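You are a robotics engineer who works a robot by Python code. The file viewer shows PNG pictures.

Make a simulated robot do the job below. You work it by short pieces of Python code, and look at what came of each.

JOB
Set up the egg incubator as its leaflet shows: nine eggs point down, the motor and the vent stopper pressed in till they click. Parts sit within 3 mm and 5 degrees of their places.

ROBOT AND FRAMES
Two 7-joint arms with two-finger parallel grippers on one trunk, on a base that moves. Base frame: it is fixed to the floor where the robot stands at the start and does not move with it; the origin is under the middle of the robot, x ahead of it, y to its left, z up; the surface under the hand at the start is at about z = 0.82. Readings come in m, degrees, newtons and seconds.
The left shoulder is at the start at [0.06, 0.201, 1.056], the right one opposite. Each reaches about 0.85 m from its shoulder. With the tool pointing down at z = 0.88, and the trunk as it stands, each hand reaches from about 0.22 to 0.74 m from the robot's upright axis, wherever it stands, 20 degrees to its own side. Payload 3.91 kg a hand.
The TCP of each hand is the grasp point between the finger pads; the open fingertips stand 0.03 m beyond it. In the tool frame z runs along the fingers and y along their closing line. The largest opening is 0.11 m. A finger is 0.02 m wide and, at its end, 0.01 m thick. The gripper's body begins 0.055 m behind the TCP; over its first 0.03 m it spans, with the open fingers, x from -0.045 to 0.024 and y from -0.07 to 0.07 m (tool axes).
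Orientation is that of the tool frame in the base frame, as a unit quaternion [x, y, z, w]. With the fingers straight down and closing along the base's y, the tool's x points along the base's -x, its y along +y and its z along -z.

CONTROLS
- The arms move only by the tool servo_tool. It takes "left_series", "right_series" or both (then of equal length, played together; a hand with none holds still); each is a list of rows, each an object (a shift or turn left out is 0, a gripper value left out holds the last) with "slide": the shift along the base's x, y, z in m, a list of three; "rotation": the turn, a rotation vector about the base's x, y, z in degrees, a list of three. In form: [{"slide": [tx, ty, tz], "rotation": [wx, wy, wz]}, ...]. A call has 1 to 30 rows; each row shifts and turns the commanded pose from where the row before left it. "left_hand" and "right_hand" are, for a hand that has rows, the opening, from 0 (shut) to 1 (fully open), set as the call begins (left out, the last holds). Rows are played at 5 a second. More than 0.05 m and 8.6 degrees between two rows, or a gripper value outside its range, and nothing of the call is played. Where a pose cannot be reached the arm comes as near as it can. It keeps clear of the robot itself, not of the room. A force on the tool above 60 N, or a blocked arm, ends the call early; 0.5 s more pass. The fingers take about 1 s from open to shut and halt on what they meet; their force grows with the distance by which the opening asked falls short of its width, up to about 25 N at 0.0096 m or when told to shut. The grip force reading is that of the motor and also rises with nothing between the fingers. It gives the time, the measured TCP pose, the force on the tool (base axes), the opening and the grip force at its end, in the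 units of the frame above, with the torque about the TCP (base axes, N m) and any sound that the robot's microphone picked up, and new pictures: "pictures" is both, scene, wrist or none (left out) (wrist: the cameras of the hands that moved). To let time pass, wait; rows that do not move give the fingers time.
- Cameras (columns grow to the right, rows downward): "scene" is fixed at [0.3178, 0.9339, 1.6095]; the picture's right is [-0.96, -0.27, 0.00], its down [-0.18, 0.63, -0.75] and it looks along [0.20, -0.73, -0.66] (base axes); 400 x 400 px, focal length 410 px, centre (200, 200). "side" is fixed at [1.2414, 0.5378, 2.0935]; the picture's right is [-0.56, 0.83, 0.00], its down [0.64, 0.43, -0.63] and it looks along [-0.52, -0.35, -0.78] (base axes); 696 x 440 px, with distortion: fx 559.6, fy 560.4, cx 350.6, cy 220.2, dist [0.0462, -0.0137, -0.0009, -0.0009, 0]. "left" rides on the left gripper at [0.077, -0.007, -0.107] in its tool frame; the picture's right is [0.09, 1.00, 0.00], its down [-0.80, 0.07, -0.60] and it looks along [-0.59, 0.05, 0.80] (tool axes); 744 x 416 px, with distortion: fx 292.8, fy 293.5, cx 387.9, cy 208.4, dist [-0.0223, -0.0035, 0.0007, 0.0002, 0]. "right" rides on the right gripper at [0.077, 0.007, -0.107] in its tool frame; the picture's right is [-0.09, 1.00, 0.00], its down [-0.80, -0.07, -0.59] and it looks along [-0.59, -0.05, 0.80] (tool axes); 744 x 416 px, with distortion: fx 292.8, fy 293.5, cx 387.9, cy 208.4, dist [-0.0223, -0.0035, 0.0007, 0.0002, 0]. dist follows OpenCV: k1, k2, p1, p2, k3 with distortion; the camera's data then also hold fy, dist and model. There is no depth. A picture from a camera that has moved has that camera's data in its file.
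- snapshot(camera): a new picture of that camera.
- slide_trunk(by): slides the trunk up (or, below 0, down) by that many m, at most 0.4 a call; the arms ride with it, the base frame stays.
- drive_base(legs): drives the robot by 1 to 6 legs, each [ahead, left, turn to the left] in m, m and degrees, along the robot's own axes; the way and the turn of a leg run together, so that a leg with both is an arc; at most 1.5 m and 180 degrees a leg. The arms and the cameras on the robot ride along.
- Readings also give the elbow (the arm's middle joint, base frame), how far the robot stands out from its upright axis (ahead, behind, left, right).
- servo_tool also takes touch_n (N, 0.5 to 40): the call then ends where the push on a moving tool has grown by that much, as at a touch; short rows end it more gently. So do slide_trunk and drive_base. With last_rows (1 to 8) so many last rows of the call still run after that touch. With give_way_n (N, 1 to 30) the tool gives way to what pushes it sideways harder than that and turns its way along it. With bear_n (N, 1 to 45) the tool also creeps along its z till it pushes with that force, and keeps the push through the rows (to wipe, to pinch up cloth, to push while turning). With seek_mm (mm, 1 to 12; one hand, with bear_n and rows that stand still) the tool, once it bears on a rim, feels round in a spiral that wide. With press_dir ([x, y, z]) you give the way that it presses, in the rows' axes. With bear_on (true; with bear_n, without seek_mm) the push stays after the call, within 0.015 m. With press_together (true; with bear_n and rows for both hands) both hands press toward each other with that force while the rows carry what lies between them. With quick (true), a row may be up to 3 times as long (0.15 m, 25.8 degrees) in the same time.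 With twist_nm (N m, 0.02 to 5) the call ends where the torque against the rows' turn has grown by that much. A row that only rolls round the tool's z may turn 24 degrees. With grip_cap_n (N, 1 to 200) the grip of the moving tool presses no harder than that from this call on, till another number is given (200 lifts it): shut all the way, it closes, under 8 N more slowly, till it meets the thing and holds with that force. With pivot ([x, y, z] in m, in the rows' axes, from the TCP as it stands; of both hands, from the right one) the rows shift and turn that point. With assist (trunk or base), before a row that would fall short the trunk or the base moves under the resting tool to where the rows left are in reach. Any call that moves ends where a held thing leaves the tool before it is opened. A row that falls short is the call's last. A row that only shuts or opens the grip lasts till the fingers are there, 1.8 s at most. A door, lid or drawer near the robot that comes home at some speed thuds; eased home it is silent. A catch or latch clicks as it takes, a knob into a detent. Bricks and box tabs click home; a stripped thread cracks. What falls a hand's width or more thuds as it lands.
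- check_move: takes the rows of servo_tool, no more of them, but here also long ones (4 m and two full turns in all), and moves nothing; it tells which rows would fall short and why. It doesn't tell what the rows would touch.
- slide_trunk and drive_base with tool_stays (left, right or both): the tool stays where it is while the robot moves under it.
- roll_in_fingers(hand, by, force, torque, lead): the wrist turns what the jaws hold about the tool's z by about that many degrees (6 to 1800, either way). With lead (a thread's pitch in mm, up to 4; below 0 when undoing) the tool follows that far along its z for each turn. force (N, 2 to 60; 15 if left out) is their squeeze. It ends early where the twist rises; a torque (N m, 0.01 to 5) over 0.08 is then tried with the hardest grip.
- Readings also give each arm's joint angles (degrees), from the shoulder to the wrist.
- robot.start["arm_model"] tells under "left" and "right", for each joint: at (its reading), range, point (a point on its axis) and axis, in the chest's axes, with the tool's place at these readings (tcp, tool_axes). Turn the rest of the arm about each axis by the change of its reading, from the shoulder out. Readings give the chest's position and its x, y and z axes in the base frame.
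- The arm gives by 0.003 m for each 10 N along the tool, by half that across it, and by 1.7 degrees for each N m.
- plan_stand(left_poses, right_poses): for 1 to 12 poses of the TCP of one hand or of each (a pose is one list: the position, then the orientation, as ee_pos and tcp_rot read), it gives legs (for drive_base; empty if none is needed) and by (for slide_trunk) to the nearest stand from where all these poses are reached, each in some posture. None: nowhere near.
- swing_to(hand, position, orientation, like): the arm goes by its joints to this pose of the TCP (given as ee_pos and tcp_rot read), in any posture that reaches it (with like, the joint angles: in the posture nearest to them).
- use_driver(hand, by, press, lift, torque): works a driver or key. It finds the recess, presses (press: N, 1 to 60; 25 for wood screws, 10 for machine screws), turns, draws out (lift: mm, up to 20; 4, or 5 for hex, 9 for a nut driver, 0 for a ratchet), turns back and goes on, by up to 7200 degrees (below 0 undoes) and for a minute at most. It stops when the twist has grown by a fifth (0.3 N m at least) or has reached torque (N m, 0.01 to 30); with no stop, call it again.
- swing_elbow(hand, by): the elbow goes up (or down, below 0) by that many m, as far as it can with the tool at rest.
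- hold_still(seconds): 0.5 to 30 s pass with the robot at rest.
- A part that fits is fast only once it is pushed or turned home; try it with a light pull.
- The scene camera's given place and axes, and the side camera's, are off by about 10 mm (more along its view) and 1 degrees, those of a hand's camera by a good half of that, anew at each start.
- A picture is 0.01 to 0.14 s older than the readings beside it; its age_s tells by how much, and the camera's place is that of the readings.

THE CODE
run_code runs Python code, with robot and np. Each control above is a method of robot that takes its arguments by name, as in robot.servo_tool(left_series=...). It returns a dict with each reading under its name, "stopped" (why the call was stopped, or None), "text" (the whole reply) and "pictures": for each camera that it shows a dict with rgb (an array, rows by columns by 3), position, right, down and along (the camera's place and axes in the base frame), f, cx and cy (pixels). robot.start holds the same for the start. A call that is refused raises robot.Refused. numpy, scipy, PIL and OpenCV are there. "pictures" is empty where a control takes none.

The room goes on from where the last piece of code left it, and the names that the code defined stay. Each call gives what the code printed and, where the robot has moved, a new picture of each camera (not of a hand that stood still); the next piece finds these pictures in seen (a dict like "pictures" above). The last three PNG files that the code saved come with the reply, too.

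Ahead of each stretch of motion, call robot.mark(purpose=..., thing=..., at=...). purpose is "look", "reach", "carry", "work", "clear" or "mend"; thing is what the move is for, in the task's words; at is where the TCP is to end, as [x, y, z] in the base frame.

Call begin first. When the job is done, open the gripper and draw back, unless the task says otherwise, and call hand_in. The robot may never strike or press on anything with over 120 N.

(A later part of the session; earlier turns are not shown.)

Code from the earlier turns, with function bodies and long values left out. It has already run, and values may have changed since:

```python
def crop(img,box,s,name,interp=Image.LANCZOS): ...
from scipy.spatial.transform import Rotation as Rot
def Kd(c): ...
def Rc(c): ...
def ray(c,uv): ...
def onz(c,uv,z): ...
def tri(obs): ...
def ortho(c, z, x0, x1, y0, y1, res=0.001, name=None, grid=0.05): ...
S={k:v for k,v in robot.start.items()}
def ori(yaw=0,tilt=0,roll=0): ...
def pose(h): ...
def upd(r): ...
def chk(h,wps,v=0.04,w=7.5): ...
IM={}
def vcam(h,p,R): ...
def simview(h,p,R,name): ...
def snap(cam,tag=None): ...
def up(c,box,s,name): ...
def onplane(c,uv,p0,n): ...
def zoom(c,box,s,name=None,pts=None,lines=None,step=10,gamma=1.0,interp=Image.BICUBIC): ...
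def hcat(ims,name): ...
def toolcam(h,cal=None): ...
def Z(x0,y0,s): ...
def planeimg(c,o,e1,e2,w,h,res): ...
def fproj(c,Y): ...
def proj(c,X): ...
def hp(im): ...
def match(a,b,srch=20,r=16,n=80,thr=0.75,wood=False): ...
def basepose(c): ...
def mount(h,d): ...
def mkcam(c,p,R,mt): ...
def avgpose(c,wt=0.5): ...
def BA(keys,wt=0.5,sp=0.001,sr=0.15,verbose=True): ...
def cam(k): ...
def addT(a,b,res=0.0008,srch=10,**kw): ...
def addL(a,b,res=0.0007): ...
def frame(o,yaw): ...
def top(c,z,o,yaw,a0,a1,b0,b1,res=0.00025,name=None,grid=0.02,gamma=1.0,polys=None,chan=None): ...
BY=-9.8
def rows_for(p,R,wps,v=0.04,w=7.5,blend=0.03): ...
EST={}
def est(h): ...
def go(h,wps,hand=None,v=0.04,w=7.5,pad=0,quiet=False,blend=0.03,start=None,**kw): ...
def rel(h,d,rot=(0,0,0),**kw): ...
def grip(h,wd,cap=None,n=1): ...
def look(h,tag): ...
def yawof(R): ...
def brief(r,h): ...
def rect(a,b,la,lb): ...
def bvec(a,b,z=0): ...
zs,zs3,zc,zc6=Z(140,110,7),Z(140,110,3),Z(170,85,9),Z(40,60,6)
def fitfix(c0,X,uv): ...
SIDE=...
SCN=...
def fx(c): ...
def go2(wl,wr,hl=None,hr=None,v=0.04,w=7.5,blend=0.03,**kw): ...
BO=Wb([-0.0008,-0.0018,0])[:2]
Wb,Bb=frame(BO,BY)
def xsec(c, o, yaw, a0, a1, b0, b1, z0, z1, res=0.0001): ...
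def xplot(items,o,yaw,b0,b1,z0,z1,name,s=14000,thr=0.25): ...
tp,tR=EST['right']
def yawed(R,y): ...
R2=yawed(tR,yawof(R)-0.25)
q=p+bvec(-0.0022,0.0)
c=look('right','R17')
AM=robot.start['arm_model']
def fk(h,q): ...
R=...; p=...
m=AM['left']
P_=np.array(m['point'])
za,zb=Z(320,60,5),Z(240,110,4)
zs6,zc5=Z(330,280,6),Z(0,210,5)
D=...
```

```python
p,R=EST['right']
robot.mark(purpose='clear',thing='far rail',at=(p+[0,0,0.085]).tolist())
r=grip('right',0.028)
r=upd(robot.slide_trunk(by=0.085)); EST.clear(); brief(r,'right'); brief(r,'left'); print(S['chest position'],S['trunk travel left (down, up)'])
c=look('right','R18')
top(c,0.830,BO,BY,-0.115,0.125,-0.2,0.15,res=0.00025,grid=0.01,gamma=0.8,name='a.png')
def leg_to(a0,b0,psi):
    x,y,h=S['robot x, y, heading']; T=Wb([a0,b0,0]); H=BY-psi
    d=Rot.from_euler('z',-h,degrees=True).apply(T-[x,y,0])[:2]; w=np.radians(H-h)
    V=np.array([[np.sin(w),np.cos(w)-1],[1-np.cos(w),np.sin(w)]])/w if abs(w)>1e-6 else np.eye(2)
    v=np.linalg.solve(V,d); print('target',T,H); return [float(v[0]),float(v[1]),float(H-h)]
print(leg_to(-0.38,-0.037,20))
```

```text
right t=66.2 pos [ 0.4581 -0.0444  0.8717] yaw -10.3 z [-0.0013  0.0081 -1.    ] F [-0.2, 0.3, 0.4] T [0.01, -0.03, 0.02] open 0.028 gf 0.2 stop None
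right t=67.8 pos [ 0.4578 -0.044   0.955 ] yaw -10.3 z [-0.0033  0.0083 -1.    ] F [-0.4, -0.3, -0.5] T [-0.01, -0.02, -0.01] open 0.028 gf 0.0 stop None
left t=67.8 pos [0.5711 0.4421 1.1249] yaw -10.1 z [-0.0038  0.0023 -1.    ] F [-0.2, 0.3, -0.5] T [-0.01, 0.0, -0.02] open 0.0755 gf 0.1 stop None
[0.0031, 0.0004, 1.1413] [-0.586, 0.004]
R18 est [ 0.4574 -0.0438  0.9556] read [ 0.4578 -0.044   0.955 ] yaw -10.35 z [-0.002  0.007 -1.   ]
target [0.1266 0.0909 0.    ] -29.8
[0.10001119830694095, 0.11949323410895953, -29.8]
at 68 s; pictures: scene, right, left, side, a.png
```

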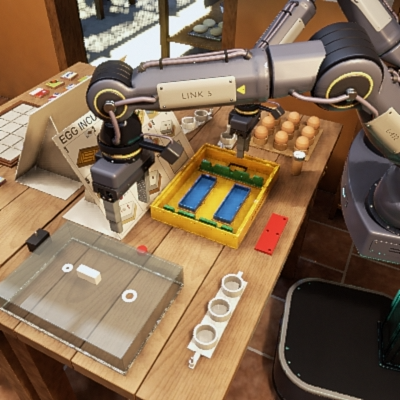

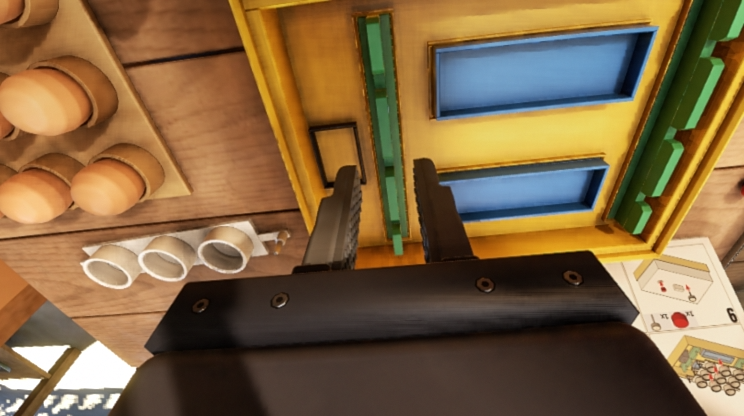

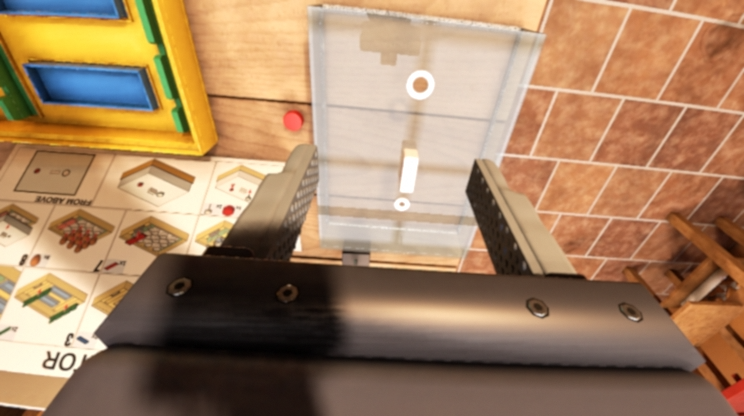

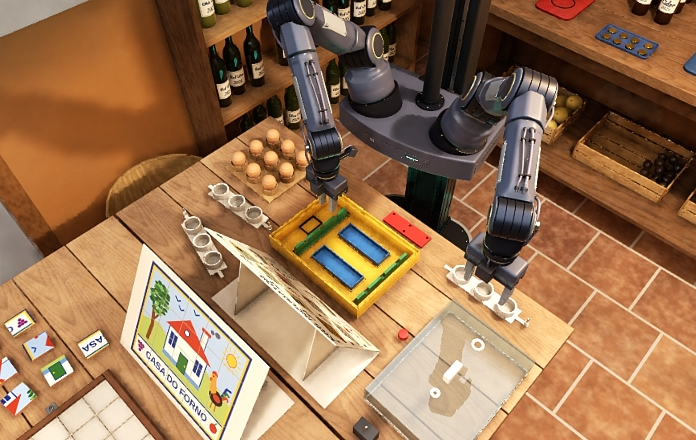

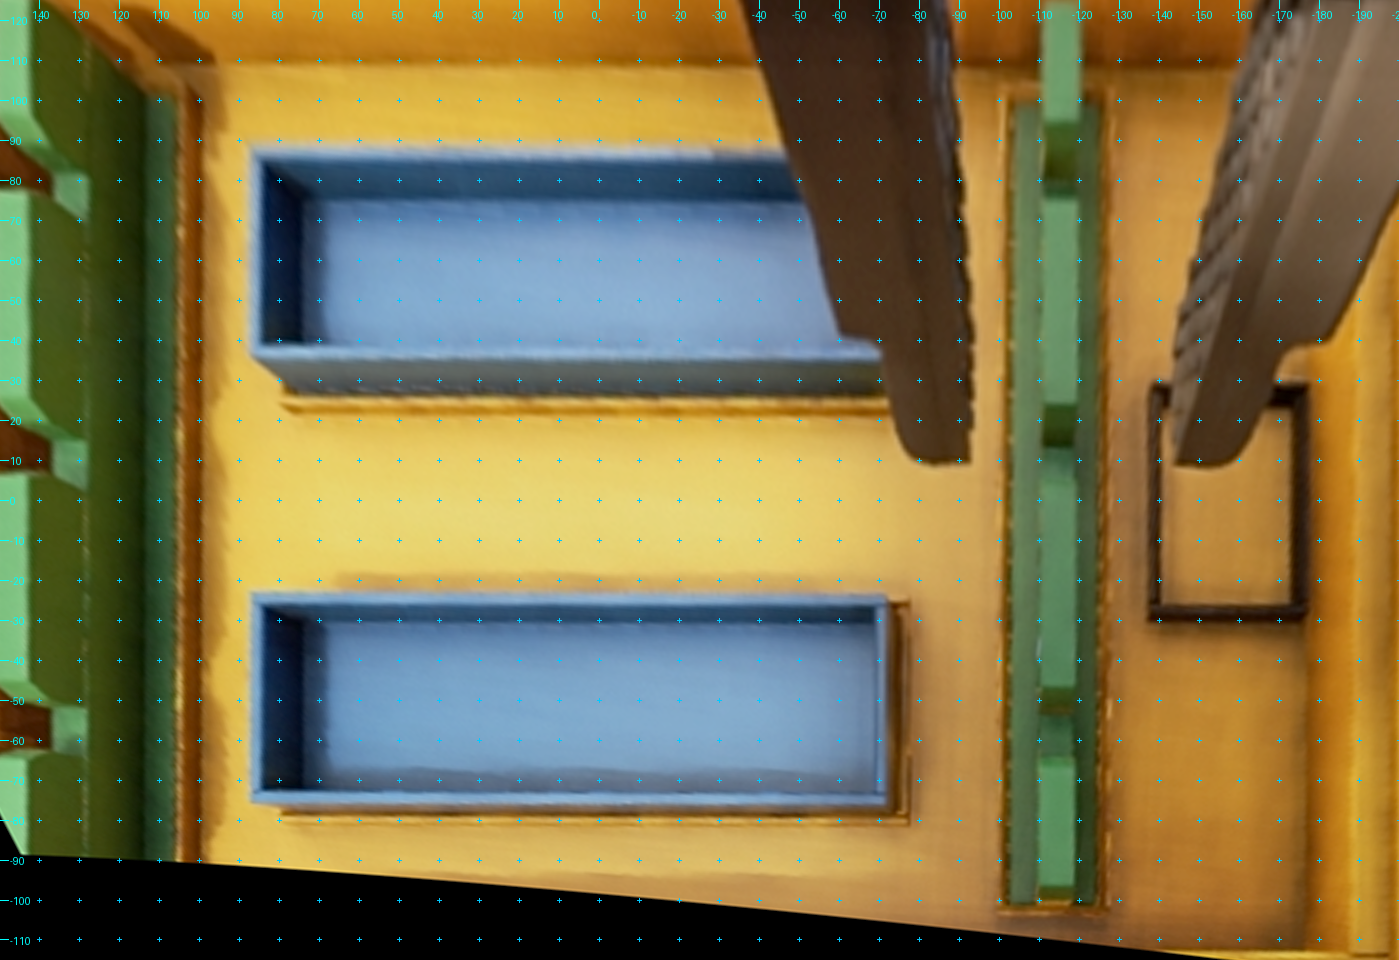

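```python
gm=Wb([0.323,0.353,0.862])
robot.mark(purpose='reach',thing='motor',at=gm.tolist())
r=upd(robot.drive_base(legs=[leg_to(-0.38,-0.037,20)],tool_stays='left')); EST.clear(); brief(r,'right'); brief(r,'left')
print(S['robot x, y, heading'],S['chest position'],S['left_joint angles'],S['left_elbow'])
W=[(Wb([0.29,0.37,1.0]),ori(-10)),(gm+[0,0,0.08],ori(-10)),(gm,ori(-10))]
chk('left',W)
```

```text
target [0.1266 0.0909 0.    ] -29.8
right t=72.6 pos [ 0.5032 -0.1764  0.9573] yaw -40.1 z [ 0.0027  0.0075 -1.    ] F [0.6, -0.5, -0.7] T [0.02, -0.06, 0.02] open 0.028 gf 0.1 stop None
left t=72.6 pos [0.5741 0.4405 1.1249] yaw -10.3 z [-0.0038  0.0024 -1.    ] F [0.0, 0.6, 0.0] T [0.0, -0.01, 0.02] open 0.0755 gf 0.0 stop None
[0.1251, 0.0864, -30.0] [0.1289, 0.0904, 1.1424] [35.0, -4.5, -21.2, 103.0, -14.1, 65.0, -32.5] [0.3135, 0.3331, 1.4627]
every row is in reach
at 73 s; pictures: scene, right, side
```

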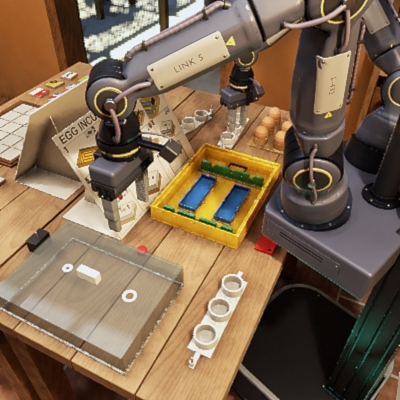

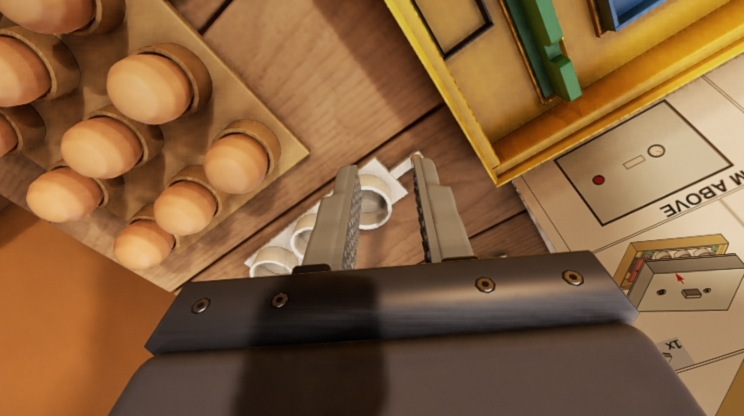

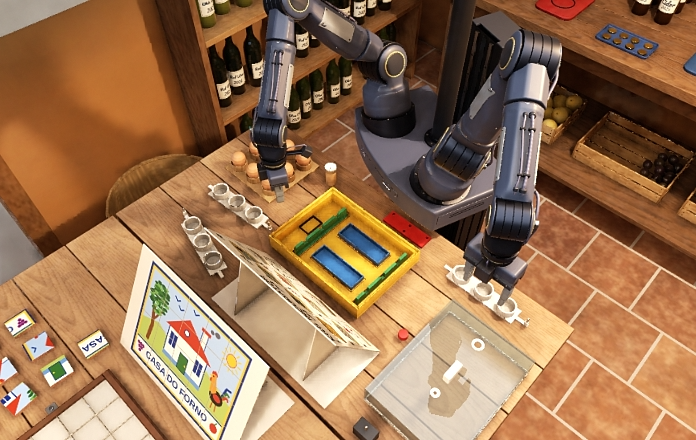

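```python
look('right','R19')
r=go('left',[(Wb([0.27,0.385,1.02]),ori(-10)),(Wb([0.315,0.36,0.965]),ori(-10),0.03)],blend=0.05)
print(S['left_joint angles'],S['left_elbow'])
c=look('left','L14')
top(c,0.852,BO,BY,0.24,0.40,0.24,0.43,res=0.00015,grid=0.01,gamma=0.8,name='a.png'); print(Bb(c['position']))
```

```text
R19 est [ 0.5021 -0.1762  0.9567] read [ 0.5032 -0.1764  0.9573] yaw -40.21 z [ 0.002   0.0078 -1.    ]
left t=75.8 pos [0.8784 0.3635 0.9651] yaw -9.8 z [-0.0005 -0.006  -1.    ] F [0.5, -0.5, 0.7] T [0.03, -0.03, 0.01] open 0.0755 gf 0.1 stop None
[34.7, 55.5, -15.2, 39.4, -2.1, 72.4, -21.4] [0.5858, 0.3082, 1.2665]
L14 est [0.8781 0.3635 0.9658] read [0.8784 0.3635 0.9651] yaw -9.79 z [-0.0009 -0.0051 -1.    ]
[0.243  0.3504 1.0641]
at 76 s; pictures: scene, left, side, a.png
```

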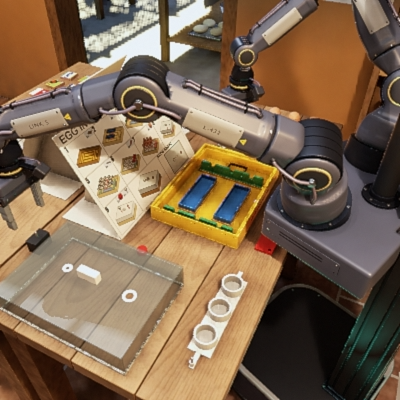

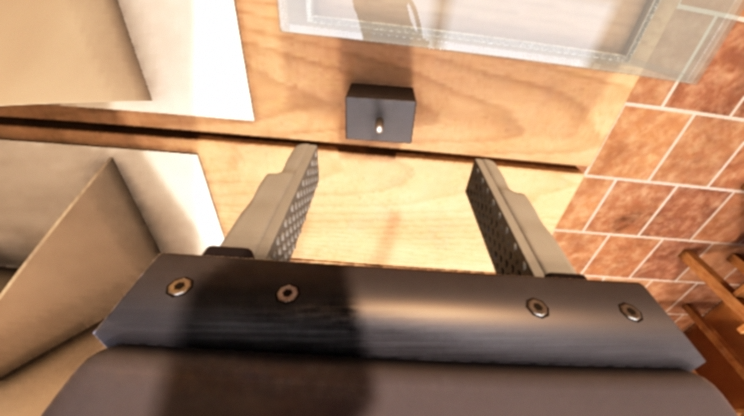

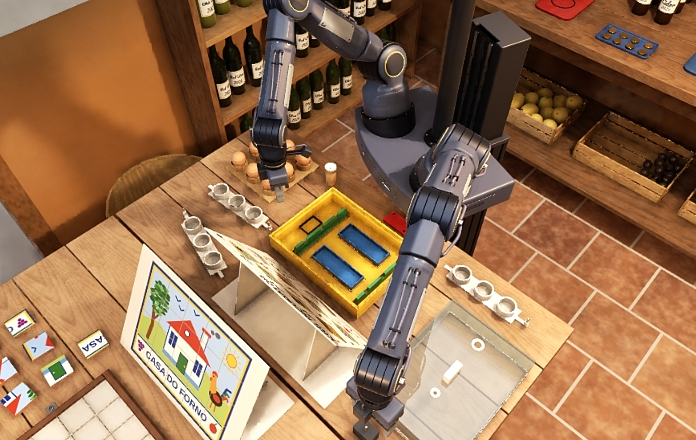

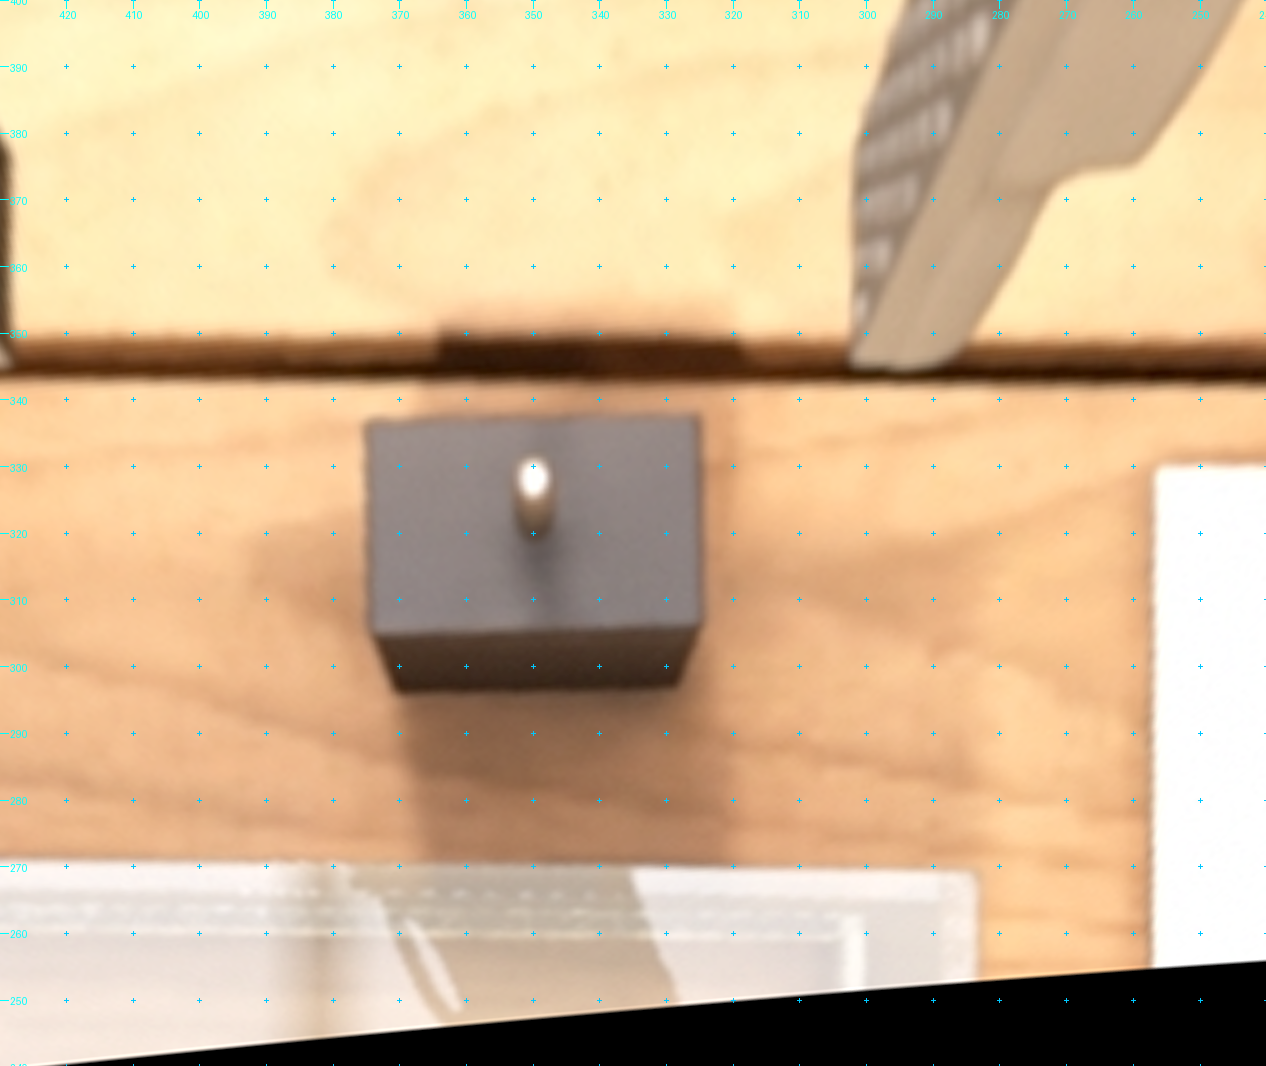

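```python
gm=Wb([0.3213,0.3498,0.862])
r=go('left',[(gm+[0,0,0.05],ori(-8.4)),(gm,ori(-8.4),0.015)],v=0.03,hand=0.068,blend=0.02)
c=look('left','L15'); tp,tR=EST['left']; print(S['left_joint angles'])
top(c,0.853,tp,yawof(tR),-0.05,0.04,-0.055,0.055,name='a.png',res=0.00012,grid=0.005,polys=[rect(0,0,0.032,0.05)])
```

```text
left t=77.7 pos [0.8855 0.3519 0.861 ] yaw -8.7 z [-0.0014  0.0081 -1.    ] F [0.1, 0.2, -0.1] T [0.01, 0.0, -0.03] open 0.0683 gf 0.1 stop None
L15 est [0.8846 0.3519 0.8616] read [0.8855 0.3519 0.861 ] yaw -8.73 z [-0.0018  0.008  -1.    ]
[36.5, 66.7, -15.0, 36.3, -1.8, 64.2, -19.2]
at 78 s; pictures: scene, left, side, a.png
```

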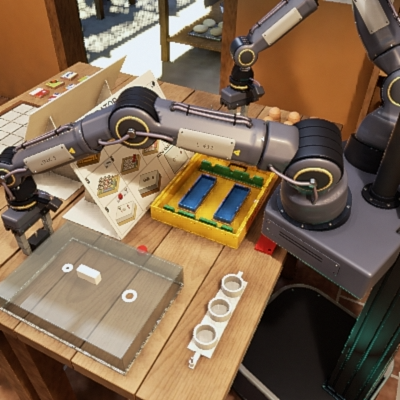

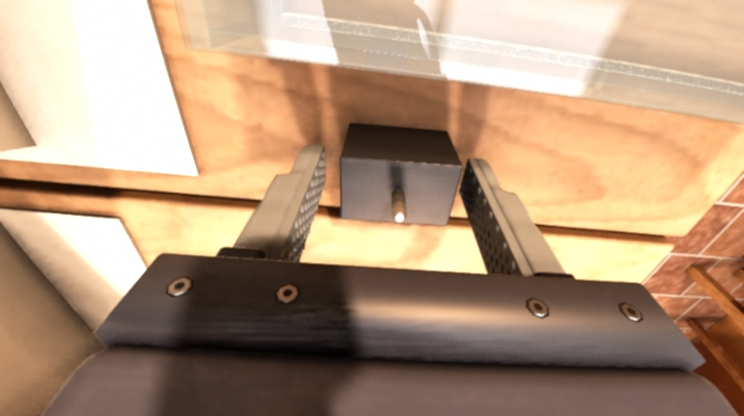

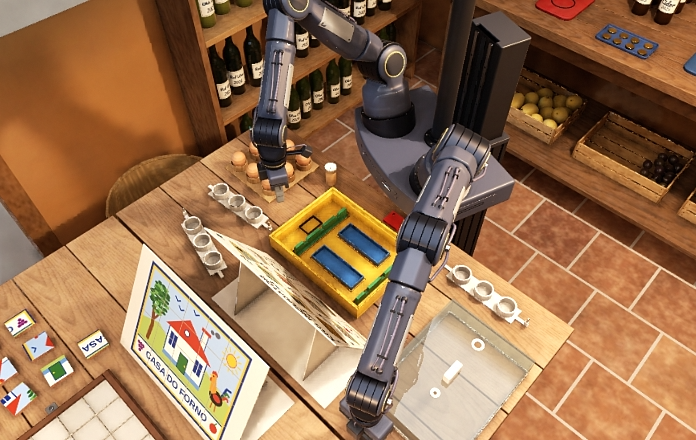

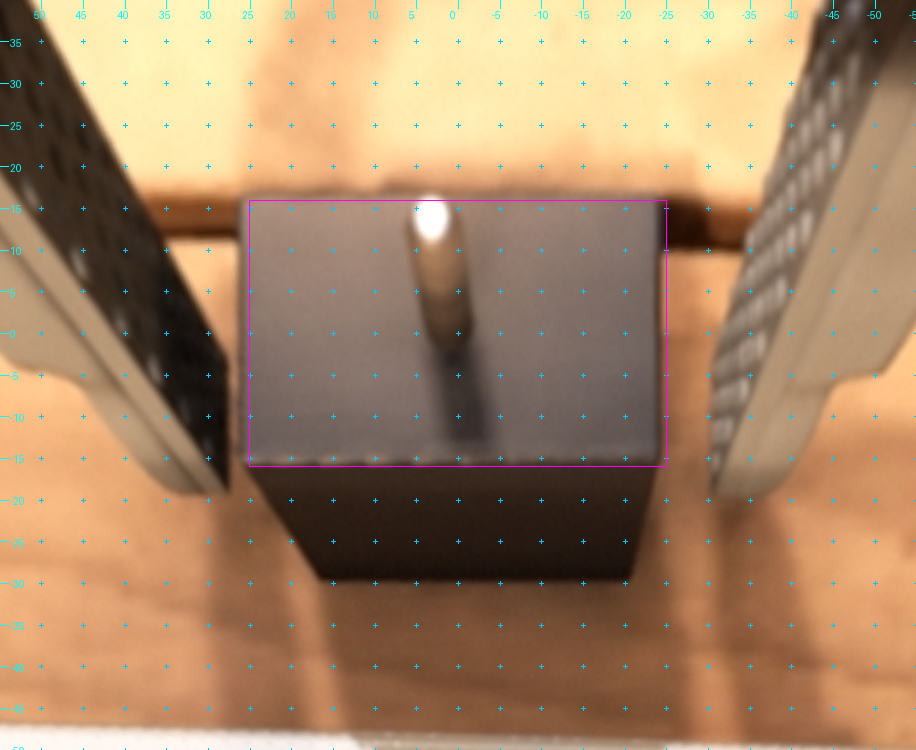

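```python
r=grip('left',0,cap=200)
c=look('left','L16'); tp,tR=EST['left']
top(c,0.853,tp,yawof(tR),-0.04,0.03,-0.04,0.04,name='a.png',res=0.00012,grid=0.005,polys=[rect(0,0,0.032,0.05)])
t=Wb([-0.001,-0.156,0.895]); Rt=yawed(tR,BY-90)
W=[(tp+[0,0,0.10],tR,0.03),(Wb([0.16,0.36,0.985]),yawed(tR,-20),0.045),(Wb([0.01,0.20,0.985]),yawed(tR,-55),0.045),(t+[0,0,0.065],Rt,0.045),(t,Rt,0.02)]
WR=[([0.476,-0.336,0.985],ori(-114))]
print(len(rows_for(tp,tR,W,blend=0.05)))
def chkw(h,W):
    p,R=est(h); rows=rows_for(p,R,[w[:2] for w in W],0.08,15,0.05); print(h,robot.check_move(**{h+'_series':rows})['text'])
chkw('left',W); chkw('right',WR)
```

```text
left t=79.1 pos [0.8852 0.3517 0.8609] yaw -8.8 z [ 0.0026  0.0078 -1.    ] F [0.1, -0.5, 0.6] T [-0.02, 0.02, 0.01] open 0.0495 gf 24.6 stop None
L16 est [0.8846 0.3521 0.8611] read [0.8852 0.3517 0.8609] yaw -8.81 z [ 0.0021  0.0081 -1.    ]
22
left left hand would fall short: row 11 (row 11: the arm would meet the other arm; short by 0.025 m and 1.0 degrees; the last pose is in reach with the trunk moved by -0.1 m; with assist the robot looks for a place from which the rows are in reach)
right every row is in reach
at 79 s; pictures: scene, left, side, a.png
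```

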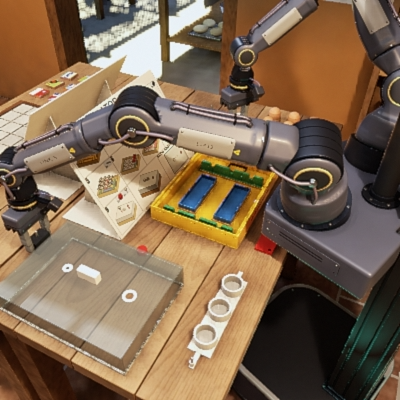

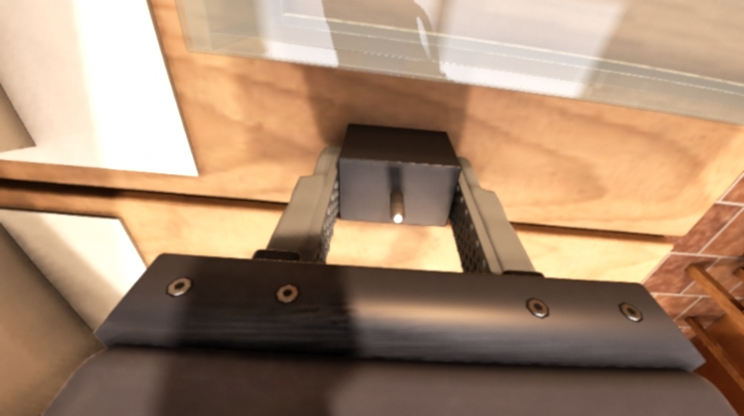

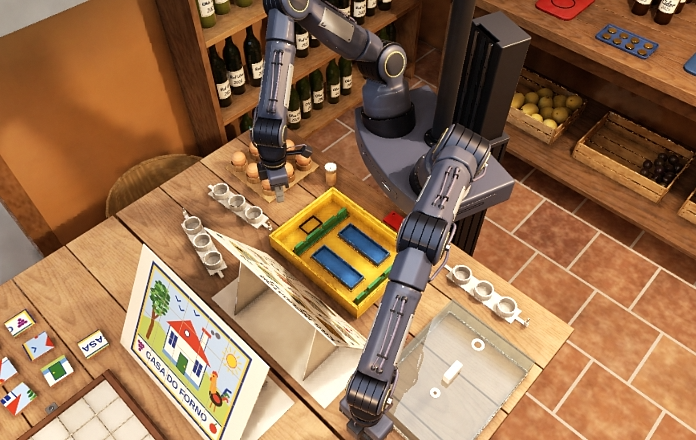

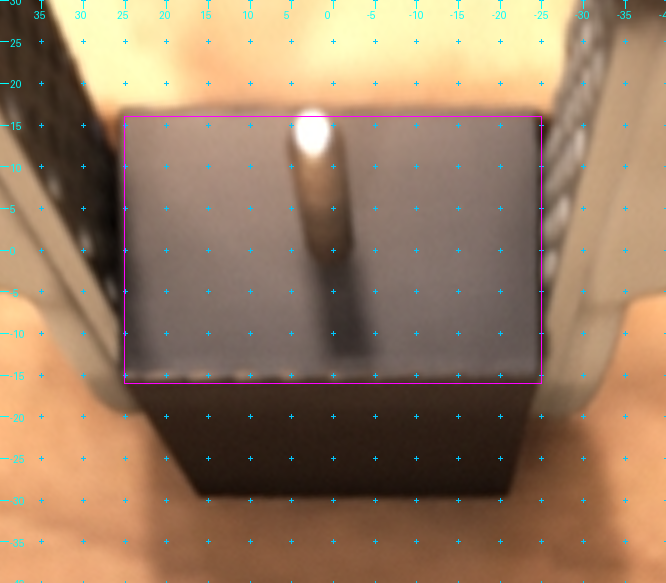

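```python
Rt=ori(BY-90)
W=[(tp+[0,0,0.10],tR,0.03),(Wb([0.16,0.36,0.985]),ori(-20),0.045),(Wb([0.01,0.20,0.985]),ori(-55),0.045),(t+[0,0,0.065],Rt,0.045),(t,Rt,0.02)]
robot.mark(purpose='carry',thing='motor',at=[t[0],t[1],0.869])
r=go2(W,WR,hr=0.066,blend=0.04)
c=look('left','L17'); print(Bb(EST['left'][0]),Bb(c['position'])); look('right','R20')
top(c,0.834,BO,BY,-0.08,0.08,-0.2,-0.07,res=0.00012,grid=0.005,gamma=0.8,name='a.png')
```

```text
left t=84.6 pos [ 0.4794 -0.0899  0.8964] yaw -99.5 z [ 0.  0. -1.] F [-0.2, 0.2, -1.6] T [-0.02, 0.01, 0.0] open 0.0495 gf 24.7 stop None
right t=84.6 pos [ 0.4759 -0.337   0.9841] yaw -113.8 z [-0.0017 -0.0011 -1.    ] F [0.2, 0.8, -0.8] T [0.0, 0.0, -0.04] open 0.0663 gf 0.1 stop None
L17 est [ 0.4797 -0.0898  0.8965] read [ 0.4794 -0.0899  0.8964] yaw -99.50 z [-0.0009  0.0008 -1.    ]
[-0.0014 -0.1549  0.8965] [-0.0113 -0.084   0.9948]
R20 est [ 0.4758 -0.336   0.9837] read [ 0.4759 -0.337   0.9841] yaw -113.92 z [-0.0026 -0.0015 -1.    ]
at 85 s; pictures: scene, right, left, side, a.png
```

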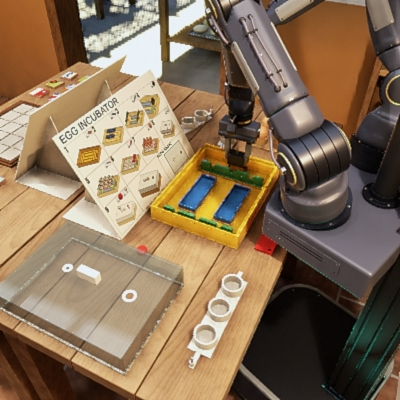

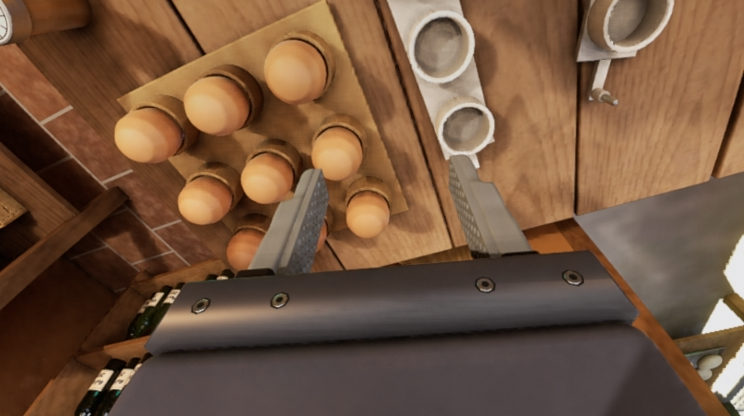

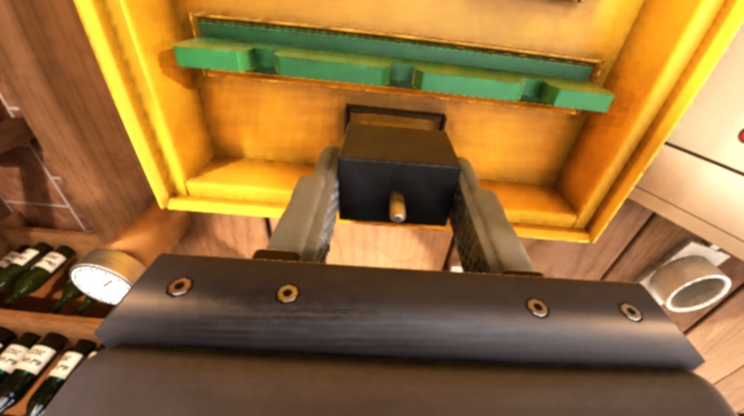

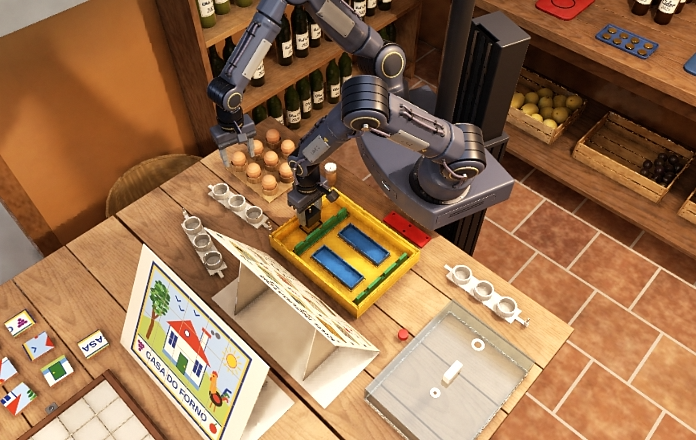

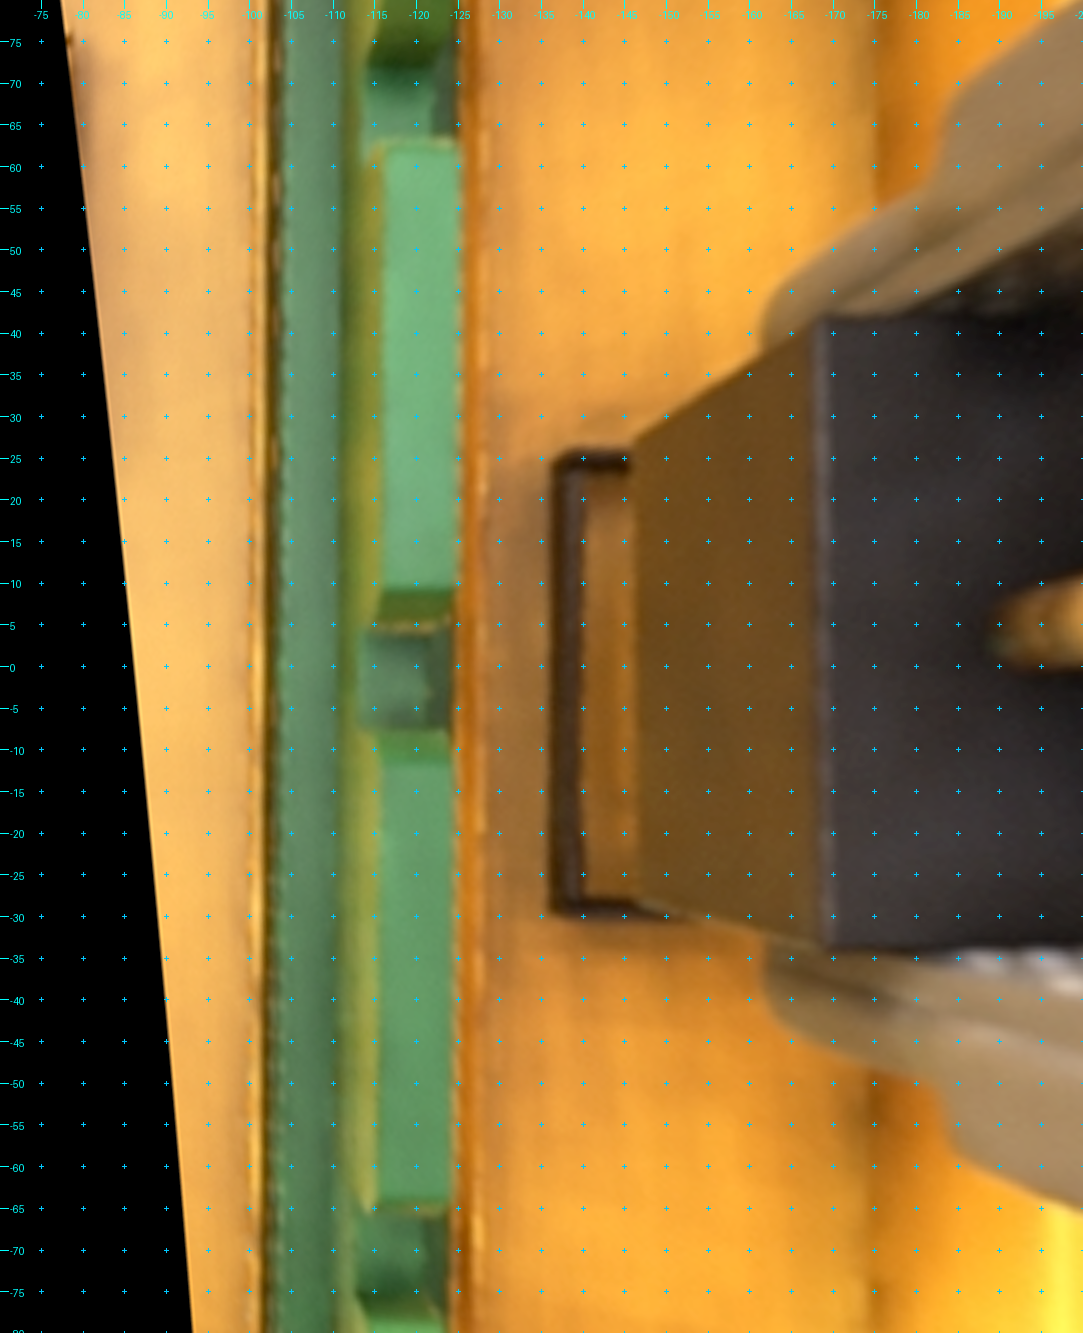

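```python
p,R=EST['left']; R2=yawed(R,yawof(R)-0.75)
q=p+bvec(-0.0003,-0.0017)
r=go('left',[(np.r_[q[:2],0.882],R2,0.005),(np.r_[q[:2],0.868],R2,0.002)],blend=0.002,touch_n=4)
c=look('left','L18'); print(Bb(EST['left'][0]),Bb(c['position']))
top(c,0.833,BO,BY,-0.045,0.045,-0.18,-0.11,res=0.0001,grid=0.005,gamma=0.7,name='a.png')
```

```text
left t=87.2 pos [ 0.4793 -0.0928  0.8711] yaw -100.6 z [-0.0069  0.0021 -1.    ] F [-2.0, -0.5, 0.0] T [0.0, 0.04, 0.0] open 0.0495 gf 24.5 stop stopped in row 10 (left hand): the force on the tool changed by as much as was asked; the commanded pose now lies on the row's line, as far along as the tool got
    ["stopped in row 10 (left hand): the force on the tool changed by as much as was asked; the commanded pose now lies on the row's line, as far along as the tool got"]
L18 est [ 0.4793 -0.0928  0.8707] read [ 0.4793 -0.0928  0.8711] yaw -100.50 z [-0.0063  0.003  -1.    ]
[-0.0012 -0.1579  0.8707] [-0.0094 -0.087   0.9692]
at 87 s; pictures: scene, left, side, a.png
```

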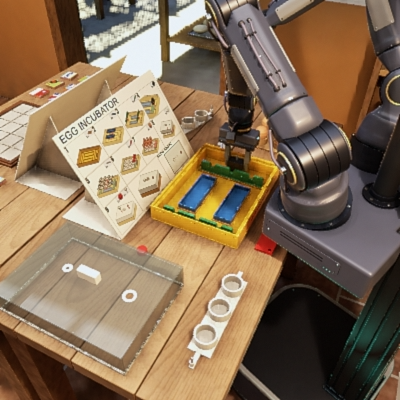

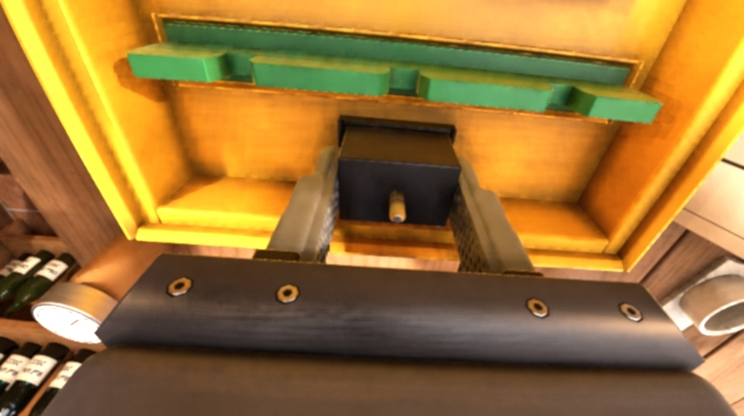

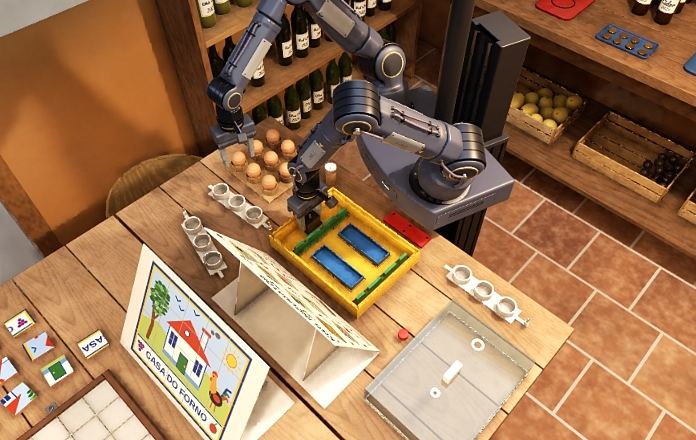

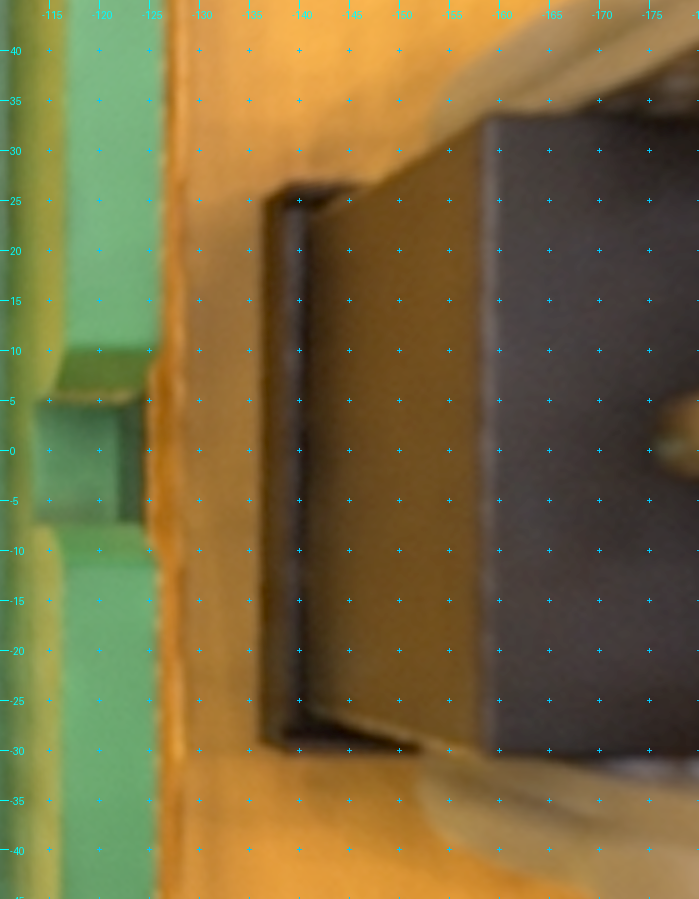

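```python
p,R=EST['left']
robot.mark(purpose='work',thing='motor',at=(p-[0,0,0.002]).tolist())
r=upd(robot.servo_tool(left_series=[{'slide':[0,0,0]}]*8,bear_n=22)); EST.pop('left',None); brief(r,'left')
c=look('left','L19')
print(r['text'][-400:])
```

```text
left t=88.9 pos [ 0.4775 -0.0941  0.8696] yaw -100.4 z [-0.0028  0.0003 -1.    ] F [-4.3, 1.7, 20.4] T [0.04, -0.14, 0.04] open 0.0495 gf 25.0 stop None
    ['heard: snap']
L19 est [ 0.4781 -0.0934  0.8696] read [ 0.4775 -0.0941  0.8696] yaw -100.37 z [-0.002   0.0002 -1.    ]
.0, -25.4, 51.5, 103.5]
right_elbow: [0.2374, -0.2909, 1.3812]
left joints allow a turn about the tool's z of: [180.0, -270.0]
trunk travel left (down, up): [-0.585, 0.005]
robot x, y, heading: [0.125, 0.0863, -30.0]
stands out: [0.573, 0.287, 0.292, 0.342]
chest position: [0.1277, 0.0879, 1.1415]
chest axes: [[0.8664, -0.4994, -0.001], [0.4994, 0.8664, 0.0007], [0.0005, -0.0011, 1.0]]
heard: snap
at 89 s; pictures: scene, side
```

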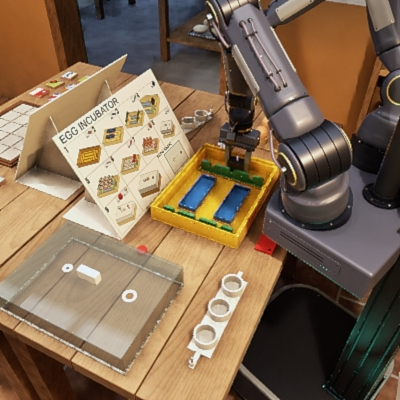

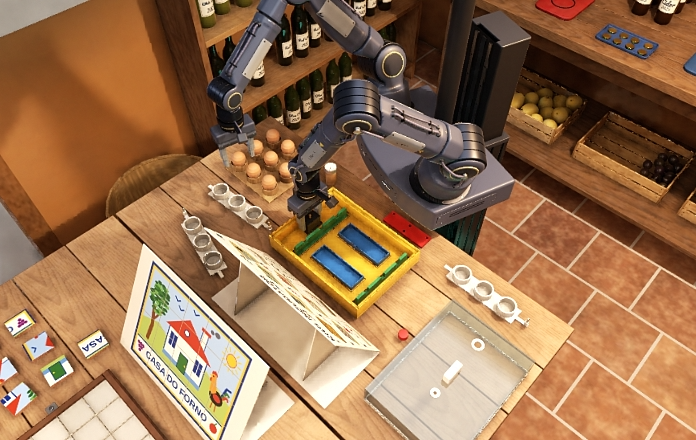

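```python
r=upd(robot.hold_still(seconds=0.5)); brief(r,'left'); print([l for l in r['text'].split('\n') if 'force' in l])
```

```text
left t=89.4 pos [ 0.4775 -0.0941  0.8696] yaw -100.4 z [-0.0028  0.0003 -1.    ] F [-4.2, 1.6, 20.0] T [0.08, -0.11, 0.07] open 0.0495 gf 24.9 stop None
['left_wrist_force: [-4.2, 1.6, 20.0]', 'left_mean force: [-4.31, 1.47, 20.42]', 'left_grip_force: 24.9', 'right_wrist_force: [0.5, 0.3, -0.3]', 'right_mean force: [0.07, -0.39, 0.25]', 'right_grip_force: 0.1']
at 89 s; pictures: scene, side
```

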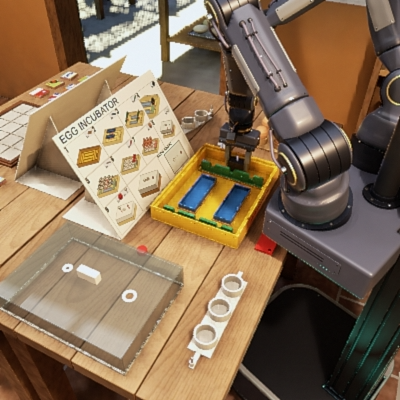

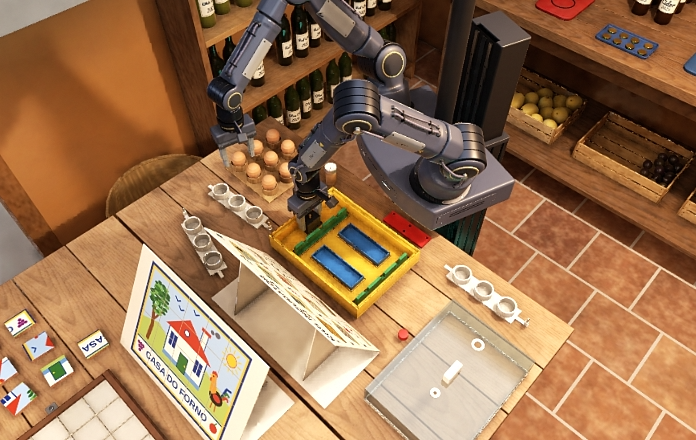

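```python
def mf(r,h): 
    return np.array(r.get(h+'_mean force',r[h+'_wrist_force']))
def step(h,d,n=1,**kw):
    d=np.array(d,float)/n; r=upd(robot.servo_tool(**{h+'_series':[{'slide':d.tolist()}]*n+[{'slide':[0,0,0]}]*3},**kw)); EST.pop(h,None); print(h,S[h+'_ee_pos'],mf(r,h),r.get('stopped'),[l for l in r['text'].split('\n') if 'heard' in l]); return r
r=step('left',[0,0,0.0015]); f=mf(r,'left')[2]
if f>0:
    r=step('left',[-0.0005,0.0002,(f+3.5)*0.0003],n=2)
c=look('left','L20')
top(c,0.833,BO,BY,-0.045,0.045,-0.18,-0.11,res=0.0001,grid=0.005,gamma=0.7,name='a.png')
```

```text
left [0.4775, -0.094, 0.8696] [-3.47  0.3  16.21] None []
left [0.4775, -0.094, 0.8696] [-0.77 -2.48  0.62] None []
L20 est [ 0.478  -0.0934  0.8696] read [ 0.4775 -0.094   0.8696] yaw -100.37 z [-0.0011 -0.0009 -1.    ]
at 91 s; pictures: scene, side, a.png
```

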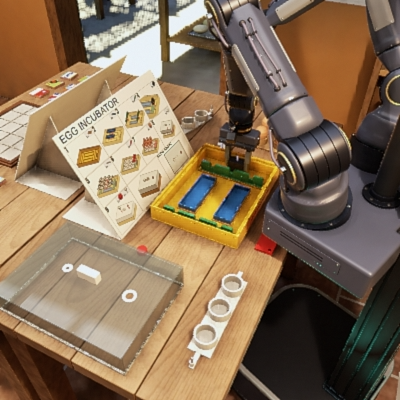

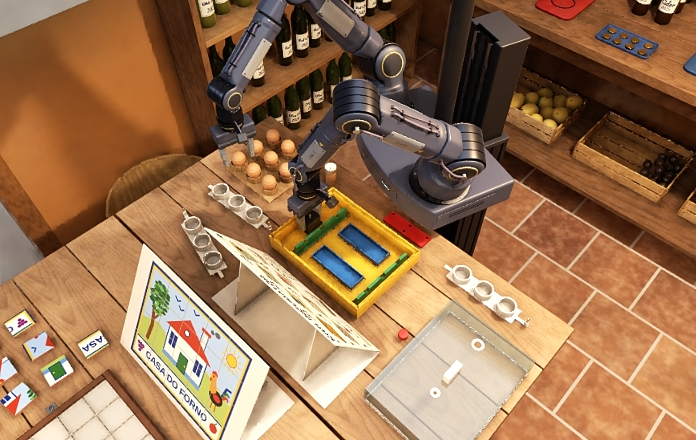

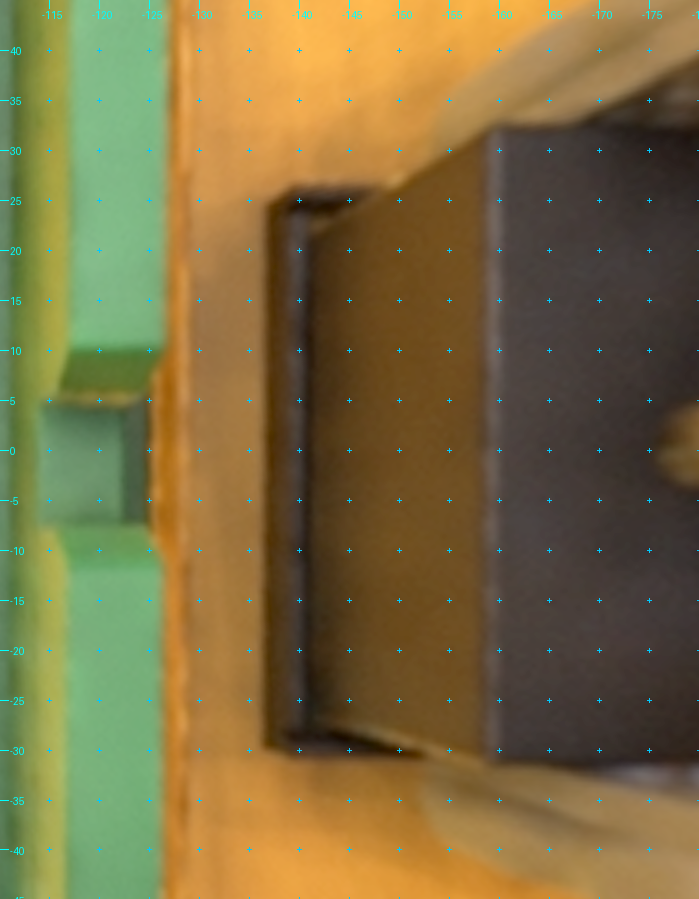

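```python
r=step('left',[0,0,0.0015]); f=mf(r,'left')[2]
if f<-2.0 and S['left_ee_pos'][2]<0.8708:
    p,R=pose('left')
    robot.mark(purpose='clear',thing='motor',at=(p+[0,0,0.09]).tolist())
    r=grip('left',0.066)
    r=go('left',[(p+[0,0,0.045],R,0.025),(p+bvec(0,0.03,0.095),R,0.035)])
    c=look('left','L21')
    top(c,0.862,BO,BY,-0.09,0.09,-0.2,-0.06,res=0.00015,grid=0.01,gamma=0.7,name='a.png')
```

```text
left [0.4775, -0.094, 0.8696] [-0.61 -3.45 -4.85] None []
left t=93.5 pos [ 0.4786 -0.0934  0.8702] yaw -100.4 z [-0.0028  0.0003 -1.    ] F [0.0, 0.1, -0.2] T [0.04, 0.02, -0.01] open 0.0657 gf 0.0 stop None
left t=94.8 pos [ 0.4841 -0.0631  0.9649] yaw -100.4 z [-0.0031 -0.0026 -1.    ] F [-0.1, -0.3, 0.4] T [0.05, -0.01, -0.01] open 0.0657 gf 0.0 stop None
L21 est [ 0.4834 -0.0634  0.9652] read [ 0.4841 -0.0631  0.9649] yaw -100.42 z [-0.002  -0.0013 -1.    ]
at 95 s; pictures: scene, left, side, a.png
```

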